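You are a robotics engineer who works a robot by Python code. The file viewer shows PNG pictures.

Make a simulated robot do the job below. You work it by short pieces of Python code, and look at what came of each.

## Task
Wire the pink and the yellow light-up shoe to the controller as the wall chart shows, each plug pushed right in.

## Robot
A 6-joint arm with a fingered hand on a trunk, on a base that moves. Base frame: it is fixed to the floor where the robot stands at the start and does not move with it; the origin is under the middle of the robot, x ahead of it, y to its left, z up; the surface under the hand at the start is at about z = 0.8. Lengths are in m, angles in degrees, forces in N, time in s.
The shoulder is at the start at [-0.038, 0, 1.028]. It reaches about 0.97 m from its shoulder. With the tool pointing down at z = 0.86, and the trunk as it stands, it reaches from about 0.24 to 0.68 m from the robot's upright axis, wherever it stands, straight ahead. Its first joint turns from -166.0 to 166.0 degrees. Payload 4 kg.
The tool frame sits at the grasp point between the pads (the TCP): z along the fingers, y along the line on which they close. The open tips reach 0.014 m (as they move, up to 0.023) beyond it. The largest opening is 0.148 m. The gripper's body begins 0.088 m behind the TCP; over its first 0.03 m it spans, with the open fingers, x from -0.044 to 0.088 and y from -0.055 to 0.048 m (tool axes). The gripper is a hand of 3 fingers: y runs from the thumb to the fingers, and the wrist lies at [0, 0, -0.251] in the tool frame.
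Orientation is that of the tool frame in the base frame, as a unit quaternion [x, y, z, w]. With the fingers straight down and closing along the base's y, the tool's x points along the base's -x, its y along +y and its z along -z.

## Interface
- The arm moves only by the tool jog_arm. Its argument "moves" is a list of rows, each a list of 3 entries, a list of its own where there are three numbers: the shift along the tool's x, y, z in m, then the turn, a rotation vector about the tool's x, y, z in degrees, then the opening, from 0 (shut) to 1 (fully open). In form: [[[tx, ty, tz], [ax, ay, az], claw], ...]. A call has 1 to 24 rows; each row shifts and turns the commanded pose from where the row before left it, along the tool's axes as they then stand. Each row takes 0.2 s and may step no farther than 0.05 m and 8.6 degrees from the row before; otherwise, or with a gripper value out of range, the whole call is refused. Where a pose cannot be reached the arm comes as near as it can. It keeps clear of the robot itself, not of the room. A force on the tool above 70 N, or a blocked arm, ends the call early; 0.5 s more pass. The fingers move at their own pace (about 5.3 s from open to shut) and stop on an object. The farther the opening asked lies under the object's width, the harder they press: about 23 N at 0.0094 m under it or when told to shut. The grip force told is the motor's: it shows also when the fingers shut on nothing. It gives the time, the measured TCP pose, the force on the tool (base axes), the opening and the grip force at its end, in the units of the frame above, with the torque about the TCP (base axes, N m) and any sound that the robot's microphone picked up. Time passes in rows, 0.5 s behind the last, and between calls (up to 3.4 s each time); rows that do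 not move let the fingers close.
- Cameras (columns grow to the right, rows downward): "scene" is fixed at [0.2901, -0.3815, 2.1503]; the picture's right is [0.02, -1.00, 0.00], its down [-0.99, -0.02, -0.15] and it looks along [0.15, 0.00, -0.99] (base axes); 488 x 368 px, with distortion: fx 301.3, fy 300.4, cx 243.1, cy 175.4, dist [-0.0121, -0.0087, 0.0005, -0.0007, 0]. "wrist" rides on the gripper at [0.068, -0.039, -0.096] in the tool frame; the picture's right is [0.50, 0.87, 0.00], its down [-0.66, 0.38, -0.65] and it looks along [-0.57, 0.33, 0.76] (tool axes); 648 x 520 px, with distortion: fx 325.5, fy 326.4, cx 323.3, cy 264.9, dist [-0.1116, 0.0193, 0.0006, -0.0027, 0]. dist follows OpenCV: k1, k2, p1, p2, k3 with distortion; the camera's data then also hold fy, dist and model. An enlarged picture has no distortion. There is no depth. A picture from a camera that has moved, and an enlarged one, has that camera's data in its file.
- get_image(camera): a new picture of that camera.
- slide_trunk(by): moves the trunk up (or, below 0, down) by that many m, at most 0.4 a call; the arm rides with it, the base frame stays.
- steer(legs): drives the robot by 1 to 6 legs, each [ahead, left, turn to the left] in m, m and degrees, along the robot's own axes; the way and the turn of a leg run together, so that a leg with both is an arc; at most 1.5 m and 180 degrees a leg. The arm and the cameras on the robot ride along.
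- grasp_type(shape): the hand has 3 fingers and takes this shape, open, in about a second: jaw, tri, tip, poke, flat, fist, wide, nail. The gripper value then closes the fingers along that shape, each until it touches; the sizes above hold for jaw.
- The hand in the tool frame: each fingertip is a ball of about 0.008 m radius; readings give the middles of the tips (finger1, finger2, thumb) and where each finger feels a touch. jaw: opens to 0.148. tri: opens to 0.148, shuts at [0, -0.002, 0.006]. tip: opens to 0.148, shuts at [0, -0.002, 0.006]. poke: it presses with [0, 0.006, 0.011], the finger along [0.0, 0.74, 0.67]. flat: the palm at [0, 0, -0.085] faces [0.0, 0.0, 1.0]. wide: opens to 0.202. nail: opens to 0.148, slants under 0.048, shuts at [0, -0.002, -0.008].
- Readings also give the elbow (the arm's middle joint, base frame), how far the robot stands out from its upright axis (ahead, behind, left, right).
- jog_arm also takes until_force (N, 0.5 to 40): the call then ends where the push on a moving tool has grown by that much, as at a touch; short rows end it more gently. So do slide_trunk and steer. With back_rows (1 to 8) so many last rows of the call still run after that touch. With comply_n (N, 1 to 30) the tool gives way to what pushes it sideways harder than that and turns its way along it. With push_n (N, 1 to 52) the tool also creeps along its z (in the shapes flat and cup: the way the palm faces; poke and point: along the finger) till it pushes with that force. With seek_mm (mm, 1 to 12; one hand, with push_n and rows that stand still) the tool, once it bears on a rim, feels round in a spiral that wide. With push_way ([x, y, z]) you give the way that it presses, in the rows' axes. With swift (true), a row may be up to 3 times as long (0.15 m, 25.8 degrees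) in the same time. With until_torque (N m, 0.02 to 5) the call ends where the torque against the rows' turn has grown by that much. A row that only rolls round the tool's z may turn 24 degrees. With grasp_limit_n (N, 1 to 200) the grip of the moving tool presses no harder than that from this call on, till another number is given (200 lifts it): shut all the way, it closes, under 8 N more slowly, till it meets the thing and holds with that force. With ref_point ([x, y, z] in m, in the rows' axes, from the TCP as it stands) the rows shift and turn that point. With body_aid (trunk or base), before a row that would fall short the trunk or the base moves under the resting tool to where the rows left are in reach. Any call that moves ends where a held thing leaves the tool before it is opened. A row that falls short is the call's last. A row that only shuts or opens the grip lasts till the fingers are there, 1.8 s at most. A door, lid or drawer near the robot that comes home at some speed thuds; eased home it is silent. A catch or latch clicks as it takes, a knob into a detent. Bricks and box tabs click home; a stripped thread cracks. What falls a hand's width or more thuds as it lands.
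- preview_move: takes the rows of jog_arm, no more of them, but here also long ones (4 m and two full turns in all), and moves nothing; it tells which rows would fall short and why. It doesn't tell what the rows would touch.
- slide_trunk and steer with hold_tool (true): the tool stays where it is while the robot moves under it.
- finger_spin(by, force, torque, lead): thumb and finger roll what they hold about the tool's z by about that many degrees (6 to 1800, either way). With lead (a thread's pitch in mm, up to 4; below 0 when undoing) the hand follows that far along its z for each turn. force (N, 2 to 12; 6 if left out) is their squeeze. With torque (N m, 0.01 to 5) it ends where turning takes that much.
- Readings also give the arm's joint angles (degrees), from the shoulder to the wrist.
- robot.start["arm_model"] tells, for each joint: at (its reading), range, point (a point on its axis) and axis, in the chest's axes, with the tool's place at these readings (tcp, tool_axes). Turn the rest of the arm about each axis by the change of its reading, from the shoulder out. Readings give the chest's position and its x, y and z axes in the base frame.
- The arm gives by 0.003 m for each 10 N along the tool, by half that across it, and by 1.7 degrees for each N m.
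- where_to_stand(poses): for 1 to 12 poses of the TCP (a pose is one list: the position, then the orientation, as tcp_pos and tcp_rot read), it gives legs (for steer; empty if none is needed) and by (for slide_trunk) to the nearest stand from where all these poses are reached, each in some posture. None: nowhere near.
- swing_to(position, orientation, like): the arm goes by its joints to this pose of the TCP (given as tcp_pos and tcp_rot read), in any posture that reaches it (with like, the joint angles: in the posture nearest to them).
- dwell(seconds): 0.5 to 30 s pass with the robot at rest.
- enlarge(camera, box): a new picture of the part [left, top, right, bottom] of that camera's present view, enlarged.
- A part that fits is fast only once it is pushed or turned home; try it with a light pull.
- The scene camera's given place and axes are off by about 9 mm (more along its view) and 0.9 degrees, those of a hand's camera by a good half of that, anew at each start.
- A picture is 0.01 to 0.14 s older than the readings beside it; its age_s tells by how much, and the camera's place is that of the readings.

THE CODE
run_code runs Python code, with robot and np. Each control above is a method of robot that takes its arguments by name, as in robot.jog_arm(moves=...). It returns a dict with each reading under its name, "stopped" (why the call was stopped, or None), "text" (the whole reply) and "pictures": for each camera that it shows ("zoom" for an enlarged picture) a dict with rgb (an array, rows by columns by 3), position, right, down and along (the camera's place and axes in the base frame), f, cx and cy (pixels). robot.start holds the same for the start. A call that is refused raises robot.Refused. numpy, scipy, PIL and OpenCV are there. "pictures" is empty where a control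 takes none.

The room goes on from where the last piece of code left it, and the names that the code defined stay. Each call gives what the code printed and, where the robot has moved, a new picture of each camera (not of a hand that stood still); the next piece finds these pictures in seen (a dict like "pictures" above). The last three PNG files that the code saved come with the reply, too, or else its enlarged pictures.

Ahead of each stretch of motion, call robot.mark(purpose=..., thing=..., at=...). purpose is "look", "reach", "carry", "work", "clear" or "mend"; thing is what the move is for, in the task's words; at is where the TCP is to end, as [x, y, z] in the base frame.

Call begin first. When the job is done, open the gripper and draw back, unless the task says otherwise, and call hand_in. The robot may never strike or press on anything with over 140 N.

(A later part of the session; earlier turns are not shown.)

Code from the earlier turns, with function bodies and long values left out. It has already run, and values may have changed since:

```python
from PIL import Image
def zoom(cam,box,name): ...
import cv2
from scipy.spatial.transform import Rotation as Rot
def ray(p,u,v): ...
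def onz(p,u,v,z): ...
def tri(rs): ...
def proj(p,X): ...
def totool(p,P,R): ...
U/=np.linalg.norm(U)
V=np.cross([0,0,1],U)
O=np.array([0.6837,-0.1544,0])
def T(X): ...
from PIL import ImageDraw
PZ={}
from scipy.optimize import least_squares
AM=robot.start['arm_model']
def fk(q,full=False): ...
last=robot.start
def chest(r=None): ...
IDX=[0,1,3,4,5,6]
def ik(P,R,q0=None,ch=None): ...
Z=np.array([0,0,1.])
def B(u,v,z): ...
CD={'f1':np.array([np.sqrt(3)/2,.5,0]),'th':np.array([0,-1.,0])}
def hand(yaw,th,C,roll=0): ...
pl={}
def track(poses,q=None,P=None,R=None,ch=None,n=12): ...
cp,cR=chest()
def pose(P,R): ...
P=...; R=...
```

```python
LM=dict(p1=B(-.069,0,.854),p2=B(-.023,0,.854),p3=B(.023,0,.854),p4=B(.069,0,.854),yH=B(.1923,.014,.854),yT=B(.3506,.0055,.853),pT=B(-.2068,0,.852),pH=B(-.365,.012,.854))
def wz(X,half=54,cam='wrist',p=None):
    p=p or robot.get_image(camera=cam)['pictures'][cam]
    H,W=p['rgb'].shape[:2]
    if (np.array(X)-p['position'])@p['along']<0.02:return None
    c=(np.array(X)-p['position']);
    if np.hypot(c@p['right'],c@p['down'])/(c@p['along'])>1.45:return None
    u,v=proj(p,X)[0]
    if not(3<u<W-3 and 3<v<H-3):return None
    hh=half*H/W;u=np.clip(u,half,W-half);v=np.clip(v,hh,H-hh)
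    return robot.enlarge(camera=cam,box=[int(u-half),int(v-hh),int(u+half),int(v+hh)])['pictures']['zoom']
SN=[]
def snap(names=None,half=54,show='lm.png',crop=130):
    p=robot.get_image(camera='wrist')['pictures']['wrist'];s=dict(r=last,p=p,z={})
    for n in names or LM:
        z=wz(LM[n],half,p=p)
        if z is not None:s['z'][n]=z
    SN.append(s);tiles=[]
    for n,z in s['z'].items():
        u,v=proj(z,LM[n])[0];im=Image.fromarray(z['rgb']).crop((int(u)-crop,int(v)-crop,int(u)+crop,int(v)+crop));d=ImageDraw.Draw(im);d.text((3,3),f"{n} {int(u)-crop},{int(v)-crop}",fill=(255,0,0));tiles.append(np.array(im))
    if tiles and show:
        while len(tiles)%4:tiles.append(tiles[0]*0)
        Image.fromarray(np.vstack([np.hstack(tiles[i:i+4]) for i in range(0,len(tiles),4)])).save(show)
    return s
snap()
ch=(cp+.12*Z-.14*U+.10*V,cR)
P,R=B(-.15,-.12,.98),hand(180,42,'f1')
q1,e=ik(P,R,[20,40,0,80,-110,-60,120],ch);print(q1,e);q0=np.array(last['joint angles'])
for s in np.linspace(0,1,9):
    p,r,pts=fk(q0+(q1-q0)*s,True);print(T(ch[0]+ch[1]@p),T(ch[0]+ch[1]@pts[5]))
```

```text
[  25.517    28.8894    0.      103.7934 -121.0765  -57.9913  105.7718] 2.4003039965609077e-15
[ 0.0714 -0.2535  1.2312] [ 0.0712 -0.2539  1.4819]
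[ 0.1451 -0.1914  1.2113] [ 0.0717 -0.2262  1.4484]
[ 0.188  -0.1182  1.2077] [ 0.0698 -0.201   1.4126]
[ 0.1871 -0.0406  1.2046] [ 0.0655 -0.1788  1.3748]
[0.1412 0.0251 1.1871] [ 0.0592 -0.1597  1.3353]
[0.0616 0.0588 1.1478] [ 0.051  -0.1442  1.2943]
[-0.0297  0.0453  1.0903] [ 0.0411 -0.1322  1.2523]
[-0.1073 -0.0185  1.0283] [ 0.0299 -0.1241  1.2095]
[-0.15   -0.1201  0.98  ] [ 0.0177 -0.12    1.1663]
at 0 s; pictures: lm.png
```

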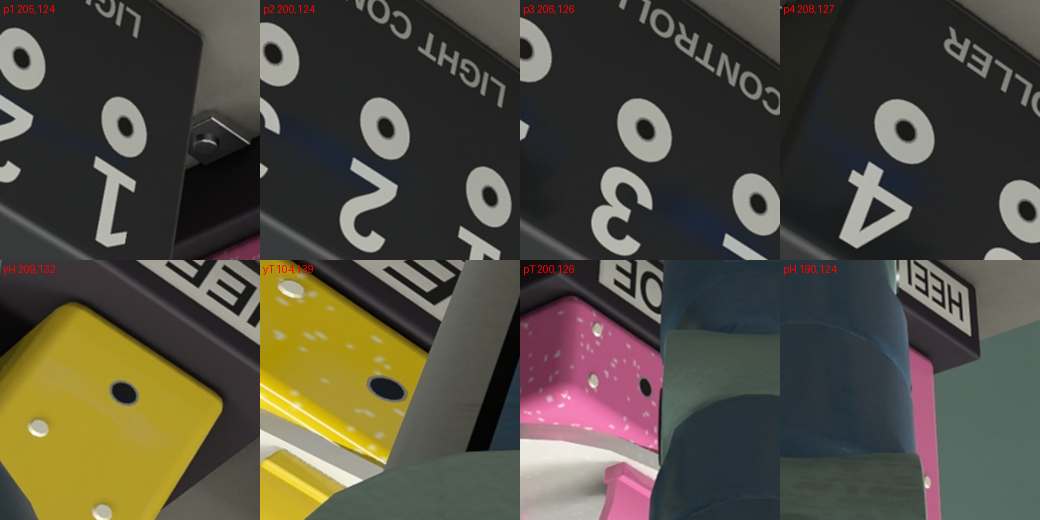

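```python
def st(r):
    global last;last=r
    print('t',r.get('clock'),'stop',r['stopped'],'T',T(r['tcp_pos']),'F',(np.array(r['force'])@np.stack([U,V,Z],1)).round(1),'w',r['grip_width'],'ff',r['finger_force'],'q',r['joint angles'])
    return r
robot.mark(purpose='reach',thing='left plug of the blue lead',at=list(map(float,B(-.22,-.083,.82))))
d=-.14*U+.10*V
r=st(robot.steer(legs=[[float(d[0]),float(d[1]),0]]));snap(show=None)
r=st(robot.slide_trunk(by=0.12));print(r['text']);snap()
```

```text
t 1.8 stop None T [ 0.0688 -0.254   1.1104] F [-0.1 -0.7 -0.5] w 0.1478 ff 0.1 q [40.5, -9.6, 0.0, 104.1, 7.1, 77.3, -131.5]
t 3.8 stop None T [ 0.0705 -0.2544  1.2297] F [-0.5  0.4  0.2] w 0.1478 ff 0.0 q [39.3, -8.5, 0.0, 107.8, 3.8, 76.1, -130.1]
clock: 3.8
tcp_pos: [0.422, -0.1193, 1.2297]
tcp_rot: [-0.001, 1.0, -0.001, 0.002]
force: [0.6, 0.3, 0.2]
wrist_torque: [-0.01, -0.02, 0.0]
grip_width: 0.1478
finger_force: 0.0
shape: jaw
fingertips: [[0.0706, 0.0415, 0.0059], [-0.0714, 0.0406, 0.006], [-0.0006, -0.0817, 0.0065]]
joint angles: [39.3, -8.5, 0.0, 107.8, 3.8, 76.1, -130.1]
elbow: [0.1576, 0.1025, 1.5271]
trunk travel left (down, up): [-0.298, 0.019]
robot x, y, heading: [0.148, 0.0891, -0.0]
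stands out: [0.356, 0.26, 0.355, 0.3]
chest position: [0.1025, 0.0897, 1.1539]
chest axes: [[0.9949, 0.0014, -0.101], [-0.0014, 1.0, 0.0], [0.101, 0.0002, 0.9949]]
at 4 s; pictures: scene, wrist, lm.png
```

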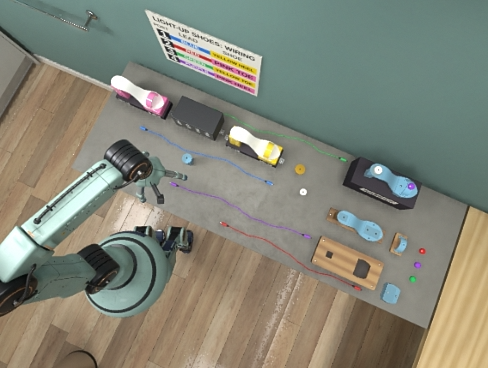

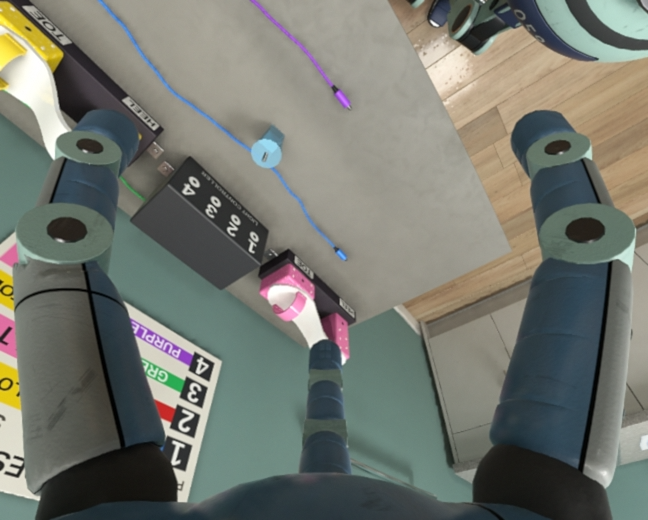

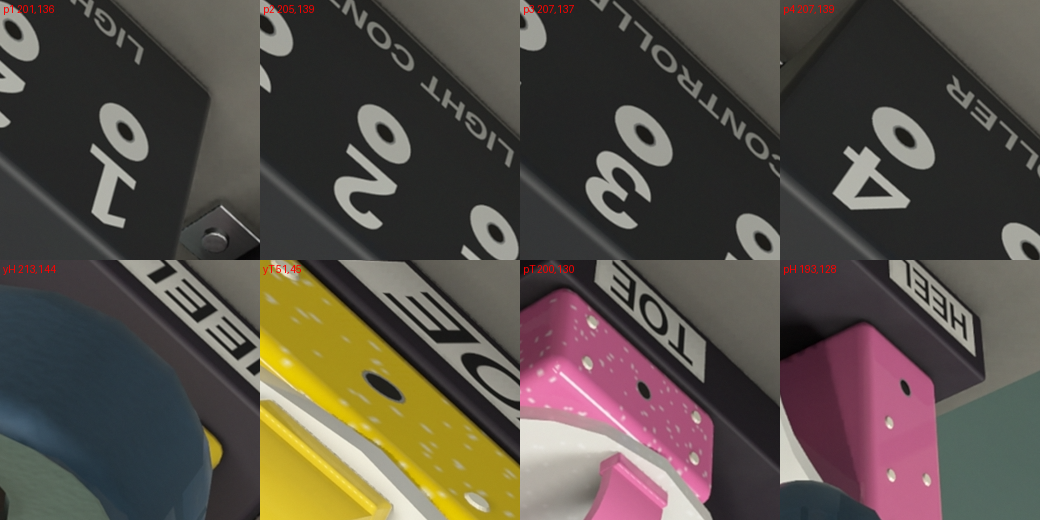

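```python
zb0=wz((pl['blueL'][0]+pl['blueL'][1])/2)
P,R=B(-.16,-.10,.97),hand(180,42,'f1')
q1,e=ik(P,R,[20,40,0,80,-110,-60,120]);print(q1,e)
try:
    r=st(robot.swing_to(position=pose(P,R)[:3],orientation=pose(P,R)[3:],like=list(map(float,q1))));snap();print(r['text'])
except robot.Refused as ex:print(ex)
```

```text
[  25.116    34.675     0.      104.0994 -121.935   -55.5799  105.2836] 2.024833166745413e-15
t 8.5 stop None T [-0.1608 -0.101   0.9696] F [-0.6 -1.   0.9] w 0.1478 ff 0.1 q [25.2, 34.6, 0.0, 104.0, -122.3, -55.7, 105.6]
clock: 8.5
tcp_pos: [0.654, 0.0331, 0.9696]
tcp_rot: [0.621, 0.698, 0.339, -0.115]
force: [-0.7, 1.0, 0.9]
wrist_torque: [0.01, 0.0, 0.05]
grip_width: 0.1478
finger_force: 0.1
shape: jaw
fingertips: [[0.0706, 0.0415, 0.0059], [-0.0714, 0.0406, 0.006], [-0.0006, -0.0817, 0.0065]]
joint angles: [25.2, 34.6, 0.0, 104.0, -122.3, -55.7, 105.6]
elbow: [0.3833, -0.0121, 1.414]
trunk travel left (down, up): [-0.298, 0.019]
robot x, y, heading: [0.148, 0.0891, -0.0]
stands out: [0.574, 0.26, 0.355, 0.275]
chest position: [0.1027, 0.0891, 1.1544]
chest axes: [[0.9948, 0.0014, -0.1021], [-0.0014, 1.0, 0.0], [0.1021, 0.0002, 0.9948]]
at 8 s; pictures: scene, wrist, lm.png
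```

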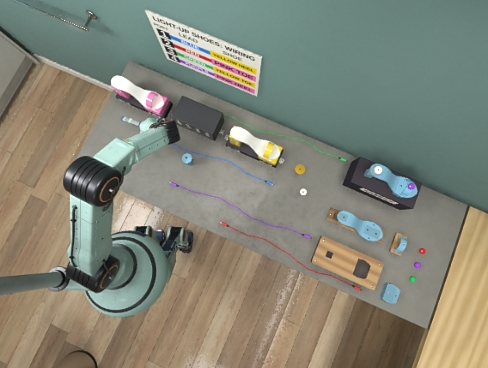

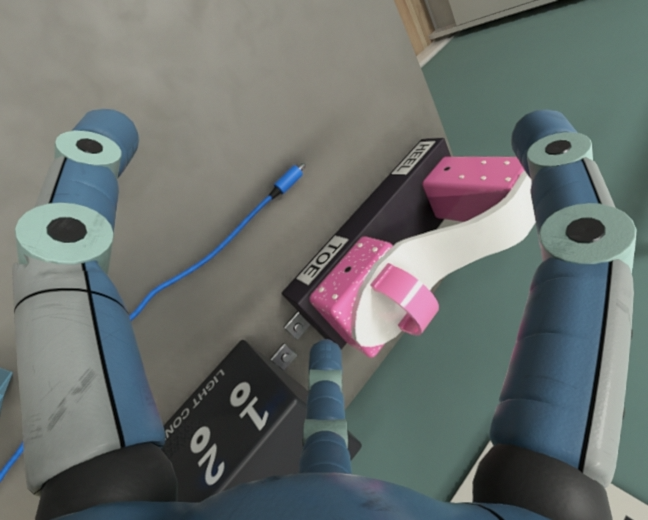

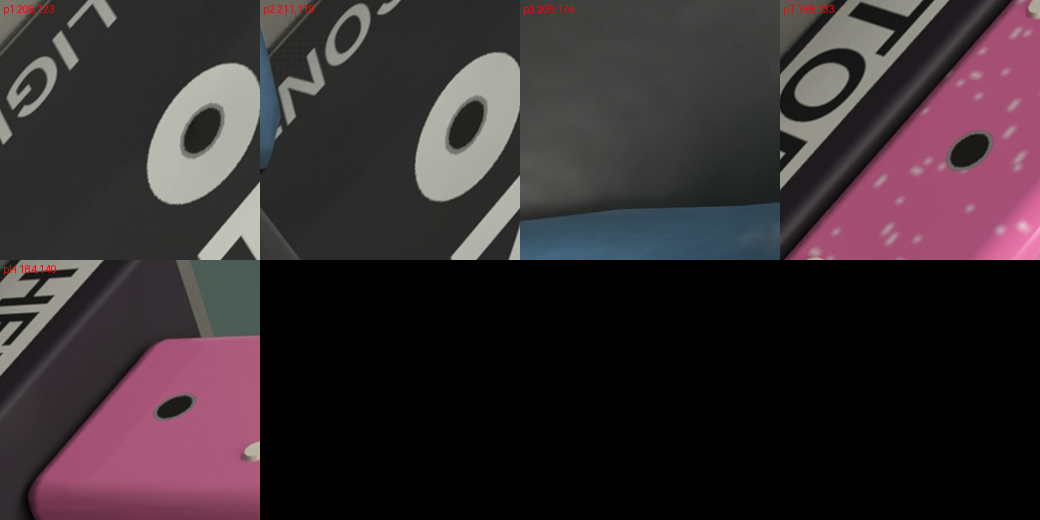

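```python
def PR(r):return np.array(r['tcp_pos']),Rot.from_quat(r['tcp_rot']).as_matrix()
for s in SN:
    w=totool(s['p'],*PR(s['r']));print(w['position'],w['right'],w['along'])
def detect(z,guess,rad=110):
    g=cv2.GaussianBlur(z['rgb'].max(2).astype(np.float32),(0,0),1.0);best=None
    m=(g<70).astype(np.uint8);n,lab,stats,cen=cv2.connectedComponentsWithStats(m)
    for i in range(1,n):
        A=stats[i,4]
        if A<40 or A>30000:continue
        ys,xs=np.nonzero(lab==i);cov=np.cov(xs,ys);fill=A/(4*np.pi*np.sqrt(max(np.linalg.det(cov),1e-9)))
        ring=cv2.dilate((lab==i).astype(np.uint8),np.ones((25,25)))-cv2.dilate((lab==i).astype(np.uint8),np.ones((13,13)))
        d=np.linalg.norm(cen[i]-guess)
        if fill>.96 and d<rad and np.median(g[ring>0])>100 and(best is None or d<best[0]):best=(d,cen[i],4*np.sqrt(np.linalg.eigvalsh(cov)),fill)
    return best
OBS=[]
for i,s in enumerate(SN):
    for n,z in s['z'].items():
        b_=detect(z,proj(z,LM[n])[0])
        if b_:OBS.append((i,n,b_[1]));print(i,n,b_[1].round(1),(b_[2]/z['f']*((LM[n]-z['position'])@z['along'])*1000).round(2),round(b_[3],3))
zb1=wz((pl['blueL'][0]+pl['blueL'][1])/2)
Image.fromarray(np.hstack([zb0['rgb'],zb1['rgb']])).save('z1.png')
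```

```text
[ 0.0678 -0.0389 -0.0969] [ 0.5027  0.8645 -0.0003] [-0.5641  0.3283  0.7577]
[ 0.067  -0.0394 -0.0975] [0.4988 0.8668 0.0004] [-0.5658  0.3253  0.7576]
[ 0.0681 -0.037  -0.0961] [ 0.5     0.866  -0.0009] [-0.5649  0.3269  0.7576]
[ 0.0674 -0.0394 -0.0978] [0.5028 0.8644 0.0018] [-0.5658  0.3275  0.7567]
0 p1 [329.8 250.2] [4.09 6.44] 0.995
0 p2 [325.5 251.6] [4.37 6.37] 0.994
0 p3 [331. 255.] [4.59 6.24] 0.996
0 p4 [333.3 257.5] [4.78 6.38] 0.997
0 yH [332.7 264.6] [5.04 6.99] 0.998
0 yT [230.6 267.4] [4.78 9.  ] 0.998
0 pT [325.1 252.9] [3.38 6.43] 0.992
1 p1 [315.  266.3] [3.86 6.38] 0.997
1 p2 [316.6 270.4] [4.04 6.55] 0.997
1 p3 [319.9 273.3] [4.1  6.71] 0.997
1 p4 [323. 281.] [4.15 7.  ] 0.998
1 yH [392.4 209.7] [16.55 38.46] 0.983
1 pT [309.  265.4] [3.18 6.36] 0.996
1 pH [306.  256.5] [2.54 6.46] 0.993
2 p1 [325.9 267.2] [3.13 6.4 ] 0.995
2 p2 [329.5 271.5] [3.19 6.58] 0.996
2 p3 [331.4 271.5] [3.37 6.83] 0.995
2 p4 [331.4 275.9] [3.27 7.14] 0.997
2 yT [174.2 171.5] [ 3.16 10.66] 0.998
2 pT [323.5 259.9] [2.62 6.12] 0.991
2 pH [317.7 255.1] [2.16 5.64] 0.988
3 p1 [406.8 253.3] [3.85 7.01] 0.999
3 p2 [416.8 243.4] [3.7  7.68] 0.999
3 pT [387.1 283.1] [3.89 6.55] 0.999
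3 pH [358.1 286.6] [3.2  7.07] 0.998
at 8 s; pictures: z1.png
```

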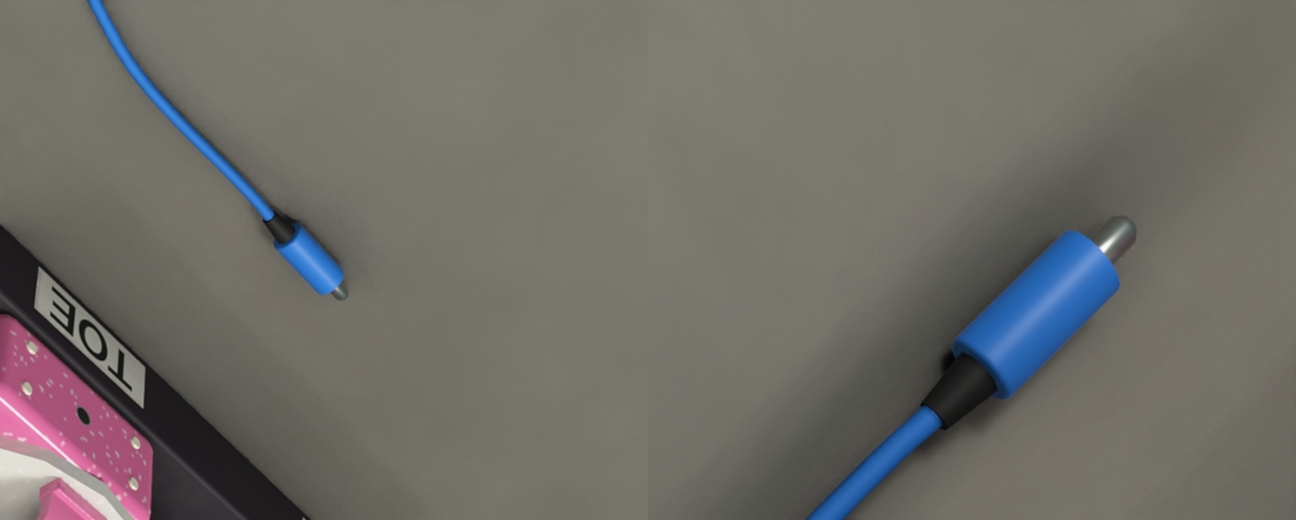

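```python
OBS=[o for o in OBS if not(o[0]==1 and o[1]=='yH')]
def camR(p):
    M=np.stack([p['right'],p['down'],p['along']],1);u,_,vt=np.linalg.svd(M);return u@vt
CP=np.array([.0677,-.0391,-.0965]);_r=np.array([.5,np.sqrt(3)/2,0]);_a=np.array([-.5655,.3265,.7574]);_a/=np.linalg.norm(_a);CR=np.stack([_r,np.cross(_a,_r),_a],1)
def tcp_from_pic(p):
    R=camR(p)@CR.T;return p['position']-R@CP,R
CAL=np.zeros(6)
def fix(z,cal=None,PRr=None,dp=None):
    cal=CAL if cal is None else cal
    P,R=PRr or tcp_from_pic(z)
    if dp is not None:P=P+dp[:3];R=Rot.from_rotvec(dp[3:]).as_matrix()@R
    Rc=R@CR@Rot.from_rotvec(cal[3:]).as_matrix();q=dict(z);q['position']=P+R@(CP+cal[:3]);q['right'],q['down'],q['along']=Rc.T;return q
names=list(LM)
def bundle(usepic,obs=None):
    obs=obs or OBS
    def f(x):
        out=[]
        for i,n,px in obs:
            z=fix(SN[i]['z'][n],x[:6],None if usepic else PR(SN[i]['r']));X=x[6+3*names.index(n):][:3]
            out+=list((proj(z,X)[0]-px)/z['f']*((X-z['position'])@z['along'])*1000)
        out+=list(x[:3]/.005*.3)+list(x[3:6]/.009*.3)+list((x[6:]-x0[6:])/.01*.3)
        return np.array(out)
    x0=np.r_[np.zeros(6),np.concatenate([LM[n] for n in names])];s=least_squares(f,x0,x_scale=.001)
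    print('rms',np.sqrt(np.mean(s.fun[:2*len(obs)]**2)),s.x[:3]*1000,np.degrees(s.x[3:6]));print(s.fun[:2*len(obs)].round(1))
    for k,n in enumerate(names):print(n,T(s.x[6+3*k:][:3]))
    return s.x
xa=bundle(True);xb=bundle(False)
```

```text
rms 0.4085326356138014 [-0.2718  6.5211 -0.6   ] [-0.4753 -1.068  -0.1184]
[-0.2  0.3 -0.3  0.2 -0.1  0.2 -0.   0.2  0.  -0.   0.3 -0.  -0.3  0.3  0.4 -0.2  0.3 -0.2  0.4 -0.3  0.4 -0.3  0.6 -0.6  0.8 -0.8 -0.5  0.4 -0.5  0.6 -0.3
  0.1 -0.3  0.1 -0.3  0.  -0.2  0.3 -0.  -0.3 -0.5 -0.4 -0.7 -0.5  0.   0.1  1.1  0.8]
p1 [-0.071   0.0123  0.8567]
p2 [-0.025   0.0121  0.857 ]
p3 [0.0213 0.0109 0.858 ]
p4 [0.067  0.0111 0.8579]
yH [0.1923 0.0205 0.862 ]
yT [0.3506 0.01   0.8595]
pT [-0.2075  0.0119  0.8565]
pH [-0.3621  0.0229  0.8597]
rms 0.29402633493457336 [-1.0749 -4.7901 -1.9606] [-0.5414  0.4649  0.18  ]
[ 0.3 -0.3  0.2 -0.5  0.1 -0.1  0.  -0.1  0.  -0.  -0.3  0.1  0.1 -0.  -0.1  0.  -0.1 -0.1 -0.3  0.2 -0.3  0.1 -0.3  0.2 -0.5  0.7  0.2 -0.   0.4  0.   0.2
 -0.1  0.3 -0.   0.3 -0.1  0.   0.2 -0.2 -0.2  0.3  0.4  0.5  0.6 -0.3 -0.2 -0.5 -0.8]
p1 [-0.071   0.0077  0.8547]
p2 [-0.0248  0.0079  0.8543]
p3 [0.0214 0.0081 0.8546]
p4 [0.0671 0.009  0.8536]
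yH [0.1931 0.0175 0.8579]
yT [0.3517 0.0118 0.851 ]
pT [-0.2076  0.0059  0.8569]
pH [-0.3608  0.0143  0.8639]
at 8 s; pictures: none, as the robot has not moved
```

```python
def box(u,v,half=54):
    hh=half*520/648;u=np.clip(u,half,648-half);v=np.clip(v,hh,520-hh)
    return robot.enlarge(camera='wrist',box=[int(u-half),int(v-hh),int(u+half),int(v+hh)])['pictures']['zoom']
FZ=[box(100,145),box(548,145),box(67,229),box(586,229),box(325,375),box(325,430)]
Image.fromarray(np.vstack([np.hstack([z['rgb'] for z in FZ[i:i+2]]) for i in (0,2,4)])).save('z1.png')
for z in FZ[:2]:print(z['position'],z['right'],z['along'])
print(SN[-1]['p']['position'],seen['wrist']['position'])
for s in SN:
    c_,R_=chest(s['r']);p,r=fk(s['r']['joint angles']);Pf,Rf=c_+R_@p,R_@r;Pr,Rr=PR(s['r']);Pp,Rp=tcp_from_pic(s['p'])
    print((Pr-Pf)*1e3,(Pp-Pf)*1e3,Rot.from_matrix(Rr@Rf.T).as_rotvec(degrees=True),Rot.from_matrix(Rp@Rf.T).as_rotvec(degrees=True))
```

```text
[0.5777 0.026  1.0685] [0.7143 0.3973 0.5761] [ 0.621   0.0197 -0.7836]
[0.5777 0.026  1.0685] [0.7143 0.3973 0.5761] [ 0.621   0.0197 -0.7836]
[0.5777 0.026  1.0685] [0.5777 0.026  1.0685]
[ 0.0682  0.4605 -1.4378] [-0.2142  0.8747 -1.0383] [ 0.0759 -0.0718  0.0556] [ 0.0794 -0.0392  0.2314]
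[-0.8817  1.1715  1.1282] [-0.1243  0.7576  2.1332] [ 0.0916 -0.0942  0.0908] [ 0.0611 -0.0861  0.0076]
[-1.0011 -0.432  -0.5528] [-1.4696  1.7645 -0.9913] [-0.0422 -0.1079 -0.0073] [-0.0088 -0.0618 -0.0099]
[-0.0816  2.7246 -0.9571] [-0.5129  1.5647 -0.205 ] [ 0.1255  0.0445 -0.1238] [-0.034  -0.0222  0.0161]
at 8 s; pictures: z1.png
```

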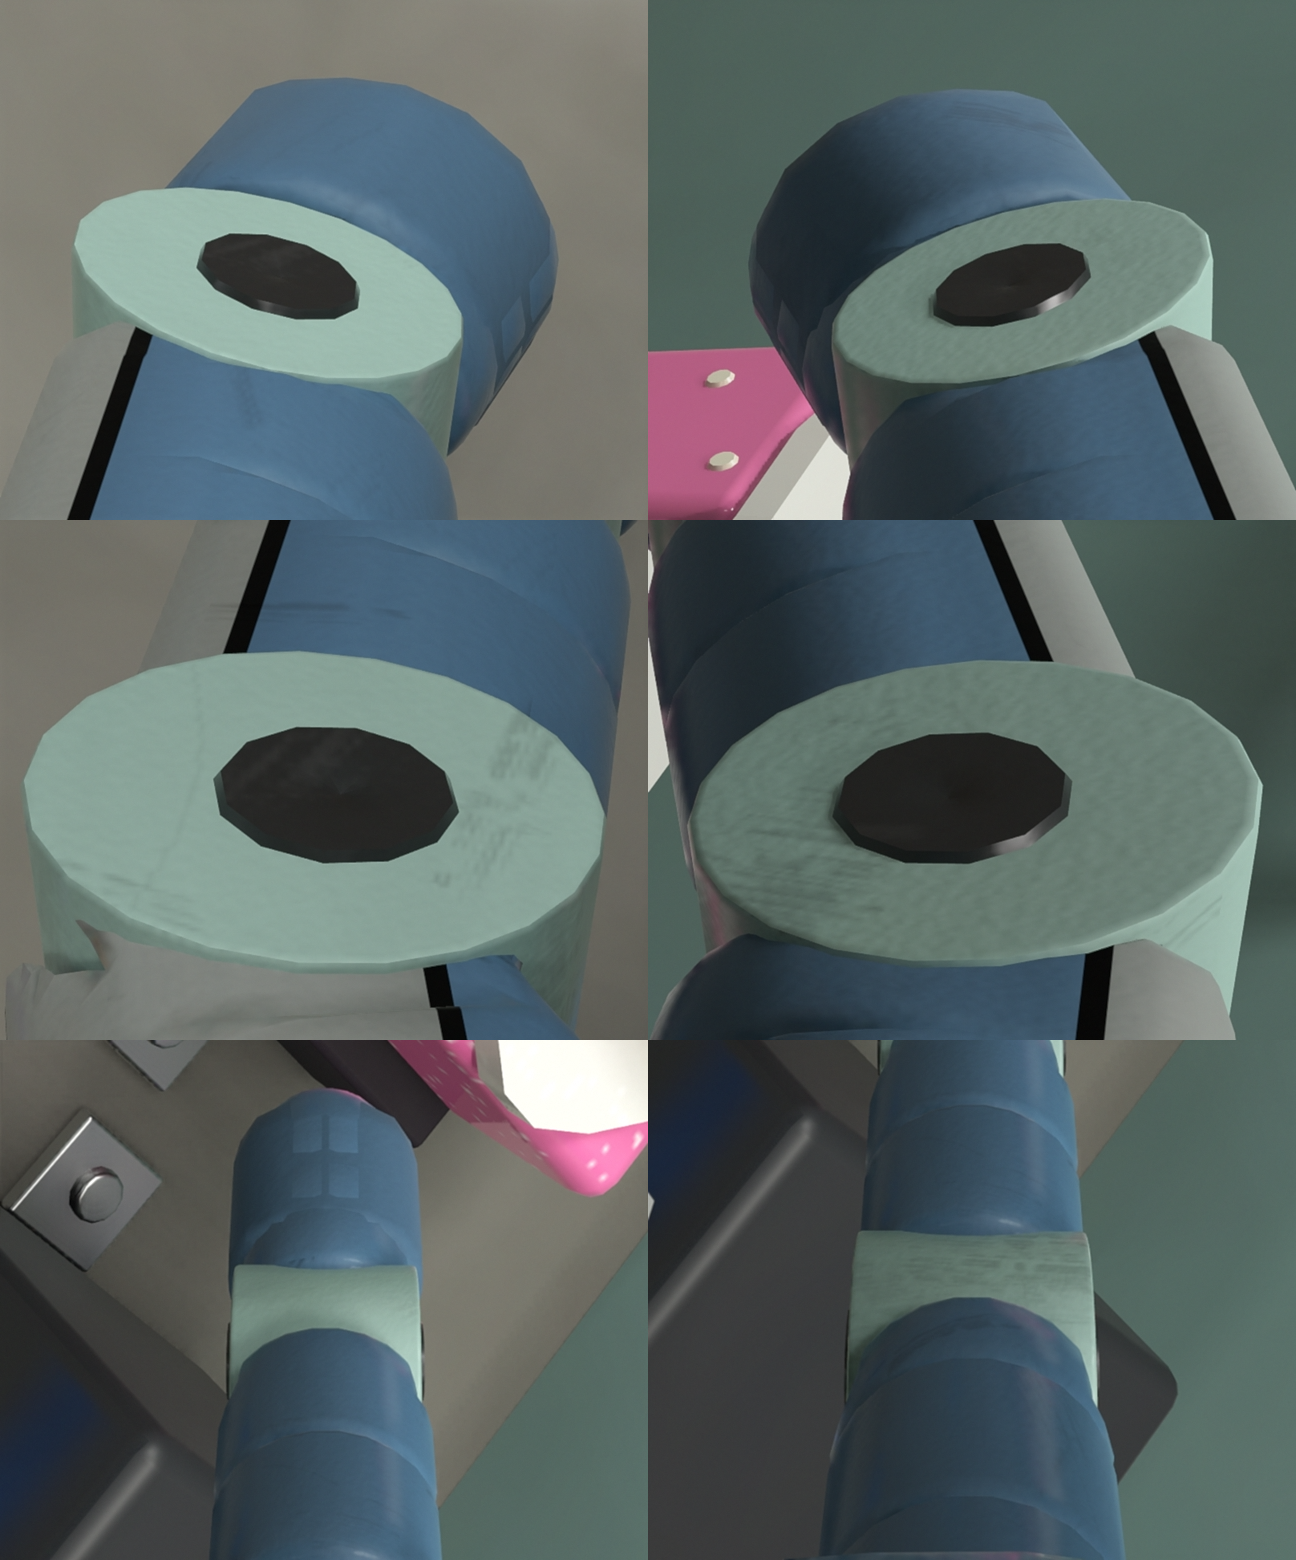

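```python
def fp(name,r,z,side=0):
    e={'f1':np.array([np.sqrt(3)/2,.5,0]),'f2':np.array([-np.sqrt(3)/2,.5,0]),'th':np.array([0,-1.,0])}[name]
    return e*r+Z*z+np.cross(Z,e)*side
I3=(np.zeros(3),np.eye(3))
# (zoom, px, finger, joint index, side)
FO=[(FZ[0],(279,272),'th',0,1),(FZ[1],(363,281),'f1',0,-1),(FZ[2],(338,270),'th',1,1),(FZ[3],(302,272),'f1',1,-1),
(FZ[4],(227,322),'f2',0,1),(FZ[4],(424,322),'f2',0,-1),(FZ[5],(198,324),'f2',1,1),(FZ[5],(451,324),'f2',1,-1)]
FJ0=[.08,-.011,.009,.067,-.044,.0105]
def meanpose(s):
    Pr,Rr=PR(s['r']);Pp,Rp=tcp_from_pic(s['p']);c_,R_=chest(s['r']);p,r=fk(s['r']['joint angles'])
    return (Pr+Pp)/2,Rot.from_matrix([Rr,Rp,R_@r]).mean().as_matrix()
def bundle2():
    ids=sorted({o[0] for o in OBS});MP={i:meanpose(SN[i]) for i in ids};nl=3*len(names);nf=len(FJ0)
    x0=np.r_[np.zeros(6),np.concatenate([LM[n] for n in names]),FJ0,np.zeros(6*len(ids))]
    def f(x):
        out=[];L=x[6:6+nl].reshape(-1,3);FJ=x[6+nl:6+nl+nf].reshape(-1,3);D=x[6+nl+nf:].reshape(-1,6)
        for i,n,px in OBS:
            z=fix(SN[i]['z'][n],x[:6],MP[i],D[ids.index(i)]);X=L[names.index(n)]
            out+=list((proj(z,X)[0]-px)/1.0)
        for z,px,fn,j,sd in FO:
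            out+=list((proj(fix(z,x[:6],I3),fp(fn,FJ[j,0],FJ[j,1],sd*FJ[j,2]))[0]-px)/4.)
        out+=list(x[:3]/.003)+list(x[3:6]/.007)+list((x[6:6+nl]-x0[6:6+nl])/.02)+list((D/[.0006,.0006,.0006,.001,.001,.001]).ravel())
        out+=list((L[1:4,2]-L[0,2])/.0001)+list((L[5:,2]-L[4,2])/.002)
        return np.array(out)
    s=least_squares(f,x0,x_scale=.001,loss='soft_l1',f_scale=2);sd=np.sqrt(np.diag(np.linalg.inv(s.jac.T@s.jac)))
    print('px rms',np.sqrt(np.mean(s.fun[:2*len(OBS)]**2)).round(2),'finger',(s.fun[2*len(OBS):][:2*len(FO)]*4).round(0),'\ncal',s.x[:3]*1000,np.degrees(s.x[3:6]),'sd',sd[:3]*1000,np.degrees(sd[3:6]))
    for k,n in enumerate(names):print(n,T(s.x[6+3*k:][:3]),(sd[6+3*k:][:3]*1000).round(1))
    print(s.x[6+nl:6+nl+nf]);return s.x
x=bundle2();CAL=x[:6]
z1f=fix(zb1,PRr=meanpose(SN[3]));z0f=fix(zb0,PRr=meanpose(SN[2]))
for a_,b_ in (((341,293),(474,230)),((270,218),(283,416))):
    X,e=tri([ray(z0f,*a_),ray(z1f,*b_)]);print(T(X),e,T(onz(z1f,*b_,.8055)),T(onz(z0f,*a_,.8055)))
```

```text
px rms 0.16 finger [ 8.  1.  6. -3. -5.  0. -3.  1.  0.  1. -1.  1. -1. -2.  2. -1.] 
cal [-1.1454  0.0302 -1.8272] [-0.4126 -0.2054 -0.014 ] sd [1.4415 0.9842 2.4367] [0.084  0.0956 0.0747]
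p1 [-0.0706  0.0099  0.8551] [1.6 0.8 2.5]
p2 [-0.0245  0.01    0.8551] [1.5 0.8 2.5]
p3 [0.0216 0.0102 0.8551] [1.5 0.8 2.5]
p4 [0.0675 0.0104 0.8551] [1.5 0.8 2.5]
yH [0.1924 0.024  0.8557] [2.4 1.  2.9]
yT [0.3518 0.0115 0.8551] [1.7 1.3 2.8]
pT [-0.2077  0.0092  0.8554] [1.8 1.  2.7]
pH [-0.3669  0.0219  0.8565] [2.9 1.9 3.2]
[ 0.0794 -0.0145  0.0087  0.0671 -0.0469  0.0097]
[-0.2532 -0.0688  0.8024] [np.float64(0.00041633564014183656), np.float64(0.00041633564014201724)] [-0.2516 -0.0696  0.8055] [-0.251  -0.0707  0.8055]
[-0.2068 -0.0708  0.808 ] [np.float64(0.00039977697164087135), np.float64(0.00039977697164089645)] [-0.2076 -0.0695  0.8055] [-0.2085 -0.0701  0.8055]
at 8 s; pictures: none, as the robot has not moved
```

```python
from scipy.spatial.transform import Slerp
from scipy.ndimage import gaussian_filter1d
CMD=list(meanpose(SN[-1]));CLAW=1.0
def plan(wps,vmax=.04,wmax=8.,nmin=1,blend=1.0):
    Ps=np.array([CMD[0]]+[w[0] for w in wps]);Rs=Rot.from_matrix([CMD[1]]+[w[1] for w in wps])
    seg=np.maximum(np.maximum(np.linalg.norm(np.diff(Ps,axis=0),axis=1)/vmax,np.degrees((Rs[:-1].inv()*Rs[1:]).magnitude())/wmax),1e-3)
    t=np.r_[0,np.cumsum(seg)];sig=min(blend,t[-1]/5);pad=2*sig;dt=max(t[-1],.01)/400
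    tt=np.arange(-2.5*pad,t[-1]+2.5*pad+dt,dt);tc=np.clip(tt,0,t[-1])
    P=np.stack([np.interp(tc,t,Ps[:,k]) for k in range(3)],1);Q=Slerp(t,Rs)(tc).as_quat()
    for i in range(1,len(Q)):
        if Q[i]@Q[i-1]<0:Q[i]*=-1
    P=gaussian_filter1d(P,sig/dt,axis=0,mode='nearest');Q=gaussian_filter1d(Q,sig/dt,axis=0,mode='nearest')
    n=max(nmin,int(np.ceil(t[-1]+3*sig)));ts=np.linspace(-1.5*sig,t[-1]+1.5*sig,n+1)[1:]
    out=[(np.array([np.interp(a,tt,P[:,k]) for k in range(3)]),Rot.from_quat([np.interp(a,tt,Q[:,k]) for k in range(4)]).as_matrix()) for a in ts]
    out[-1]=(Ps[-1],Rs[-1].as_matrix());return out
def torows(poses,claws):
    P,R=CMD;rows=[]
    for (P1,R1),c_ in zip(poses,claws):
        rows.append([list(map(float,R.T@(P1-P))),list(map(float,Rot.from_matrix(R.T@R1).as_rotvec(degrees=True))),float(c_)]);P,R=P1,R1
    return rows
def now(r=None):
    r=r or last;p=r['pictures'].get('wrist') or robot.get_image(camera='wrist')['pictures']['wrist'];return meanpose(dict(r=r,p=p))
def run(poses,claws=None,**kw):
    global CMD,CLAW
    if claws is None:claws=CLAW
    if np.isscalar(claws):claws=[claws]*len(poses)
    for i in range(0,len(poses),24):
        r=st(robot.jog_arm(moves=torows(poses[i:i+24],claws[i:i+24]),**kw));CLAW=claws[i:i+24][-1];CMD=list(poses[i:i+24][-1]);m=now()
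        print('   off mm',((m[0]-CMD[0])@np.stack([U,V,Z],1)*1000).round(1),'deg',(Rot.from_matrix(m[1]@CMD[1].T).as_rotvec(degrees=True)@np.stack([U,V,Z],1)).round(2))
        if r['stopped'] or 'push_n' in kw or 'comply_n' in kw:CMD=list(m);break
    return r
def go(wps,claw=None,vmax=.04,wmax=8.,nmin=1,blend=1.,**kw):return run(plan(wps,vmax,wmax,nmin,blend),claw,**kw)
def pinch(C,r=.0153,z=.008):return -CD[C]*r/2+Z*z
R=hand(180,50,'f1');G=B(-.2225,-.0695,.8085)
r=go([(G+.028*Z+.008*U-R@pinch('f1',.024,.010),R)],claw=.22,nmin=19);print(r['text']);snap()
```

```text
t 12.6 stop None T [-0.2154 -0.0685  0.8522] F [ 0.2 -0.8  0.3] w 0.0317 ff 0.1 q [21.3, 54.7, 0.0, 93.0, -107.4, -55.9, 92.8]
   off mm [-1.1  0.7 -0.1] deg [ 0.21  0.13 -0.16]
clock: 12.6
tcp_pos: [0.7053, 0.0706, 0.8522]
tcp_rot: [0.601, 0.678, 0.402, -0.132]
force: [-0.8, 0.1, 0.3]
wrist_torque: [0.0, 0.06, 0.01]
grip_width: 0.0317
finger_force: 0.1
shape: jaw
fingertips: [[0.0212, 0.012, 0.0063], [-0.0204, 0.0128, 0.006], [0.0004, -0.0235, 0.006]]
joint angles: [21.3, 54.7, 0.0, 93.0, -107.4, -55.9, 92.8]
elbow: [0.4553, -0.0281, 1.3055]
joints allow a turn about the tool's z of: [80.0, -260.0]
trunk travel left (down, up): [-0.298, 0.019]
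robot x, y, heading: [0.148, 0.0891, -0.0]
stands out: [0.596, 0.26, 0.355, 0.26]
chest position: [0.1026, 0.0891, 1.1544]
chest axes: [[0.9948, 0.0014, -0.102], [-0.0014, 1.0, -0.0001], [0.102, 0.0002, 0.9948]]
at 13 s; pictures: scene, wrist, lm.png
```

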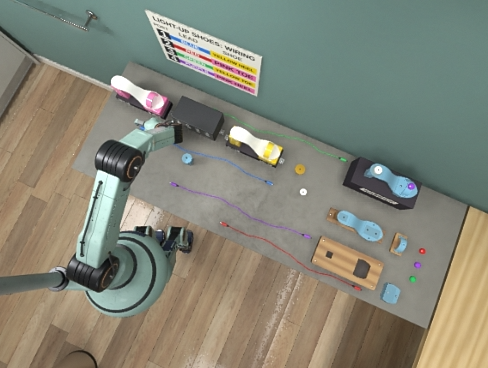

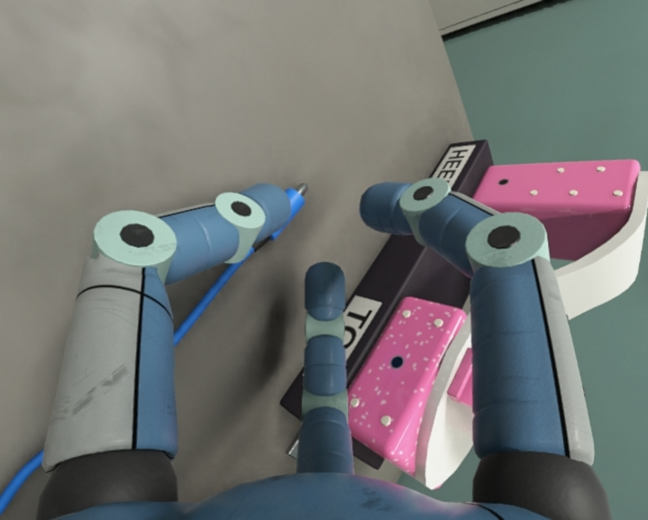

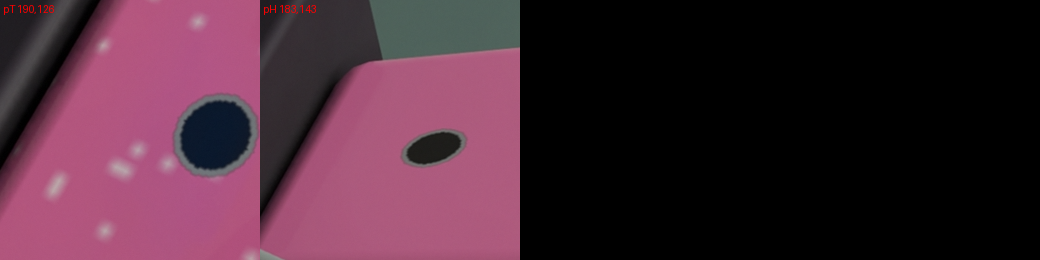

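```python
for k,n in enumerate(names):LM[n]=x[6+3*k:][:3].copy()
def addobs(i=-1):
    i=i%len(SN);s=SN[i]
    for n,z in s['z'].items():
        g=proj(fix(z,PRr=meanpose(s)),LM[n])[0];b_=detect(z,g,60)
        if b_:
            sz=b_[2]/z['f']*((LM[n]-z['position'])@z['along'])*1000
            if 5<sz[1]<12 and b_[3]>.985:OBS.append((i,n,b_[1]));print(i,n,(b_[1]-g).round(1),sz.round(1))
addobs()
G1=[box(268,210),box(402,205),box(325,305),box(137,236),box(503,237),box(325,400)]
Image.fromarray(np.vstack([np.hstack([z['rgb'] for z in G1[i:i+3]]) for i in (0,3)])).save('z1.png')
```

```text
4 pT [-0.9 -8. ] [5.6 6.5]
4 pH [-5.4 -3.3] [3.8 7.6]
at 13 s; pictures: z1.png
```

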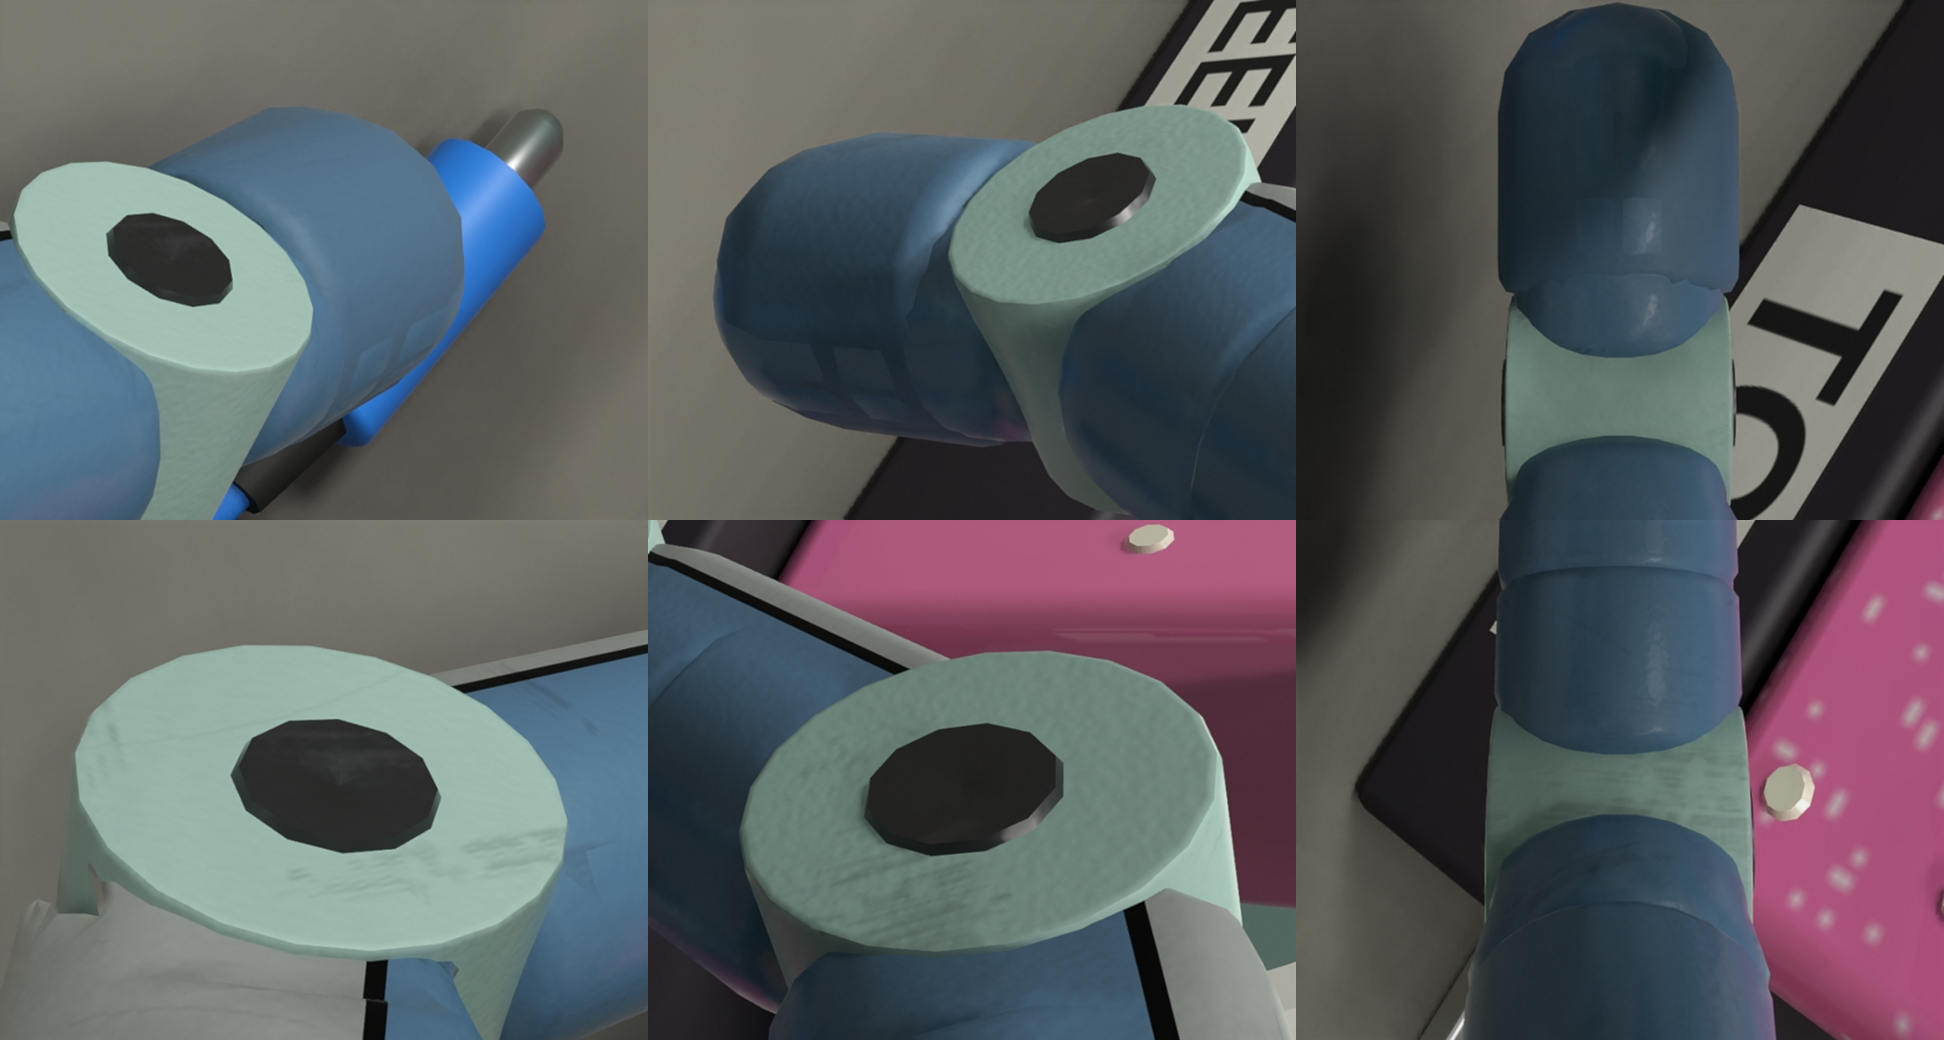

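```python
FO+=[(G1[0],(168,256),'th',2,1),(G1[1],(443,193),'f1',2,-1),(G1[2],(206,403),'f2',2,1),(G1[2],(440,403),'f2',2,-1),(G1[3],(336,261),'th',3,1),(G1[4],(314,264),'f1',3,-1),(G1[5],(189,340),'f2',3,1),(G1[5],(459,340),'f2',3,-1)]
FJ0=list(x[30:36])+[.035,-.01,.0087,.048,-.04,.0097]
x=bundle2();CAL=x[:6]
for k,n in enumerate(names):LM[n]=x[6+3*k:][:3].copy()
z2f=fix(G1[0],PRr=meanpose(SN[4]))
X,e=tri([ray(z0f,341,293),ray(z1f,474,230),ray(z2f,537,135)]);print(T(X),e,T(onz(z2f,537,135,.8055)))
def circ(d,z,X,r,col):
    o=z['position'];a_=X-o;L=np.linalg.norm(a_);a_/=L;e1=np.cross(a_,[.3,.5,.8]);e1/=np.linalg.norm(e1);e2=np.cross(a_,e1);t=np.linspace(0,2*np.pi,50)
    d.line([tuple(p) for p in proj(z,X+r*(np.outer(np.cos(t),e1)+np.outer(np.sin(t),e2)))],fill=col)
ims=[]
for z in G1[:3]:
    im=Image.fromarray(z['rgb']);d=ImageDraw.Draw(im)
    for t_ in last['fingertips']:circ(d,fix(z,PRr=I3),np.array(t_),.008,(255,255,0))
    ims.append(np.array(im))
Image.fromarray(np.hstack(ims)).save('z1.png')
```

```text
px rms 0.15 finger [  6.   1.   4.  -3.  -8.  -0.  -6.   2.  -0.   1.  -2.   1.  -2.  -2.  -0.  -1. -30. -43. -46.  53.   3.  -0.   3.   0.  19.   4.  43.  -3.  -0.  -1.   1.
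  -0.] 
cal [-1.4943  0.4956 -1.8251] [-0.3806 -0.2624 -0.0351] sd [1.3562 0.9325 2.0808] [0.0802 0.0895 0.0662]
p1 [-0.0707  0.0104  0.8548] [1.5 0.7 2. ]
p2 [-0.0246  0.0106  0.8548] [1.5 0.7 2. ]
p3 [0.0214 0.0108 0.8548] [1.5 0.7 2. ]
p4 [0.0674 0.011  0.8548] [1.5 0.7 2. ]
yH [0.1922 0.0253 0.8549] [2.2 0.9 2.4]
yT [0.3519 0.0121 0.8549] [1.6 1.1 2.4]
pT [-0.208   0.0099  0.8548] [1.5 0.8 2. ]
pH [-0.3684  0.0232  0.8549] [1.9 1.2 2.2]
[ 0.0789 -0.015   0.0086  0.0667 -0.0472  0.0096  0.0371 -0.0104  0.0086  0.0538 -0.0409  0.0096]
[-0.2528 -0.0691  0.8033] [np.float64(0.000557403849652479), np.float64(0.0003124141576392592), np.float64(0.0003047340753360564)] [-0.2516 -0.0698  0.8055]
at 13 s; pictures: z1.png
```

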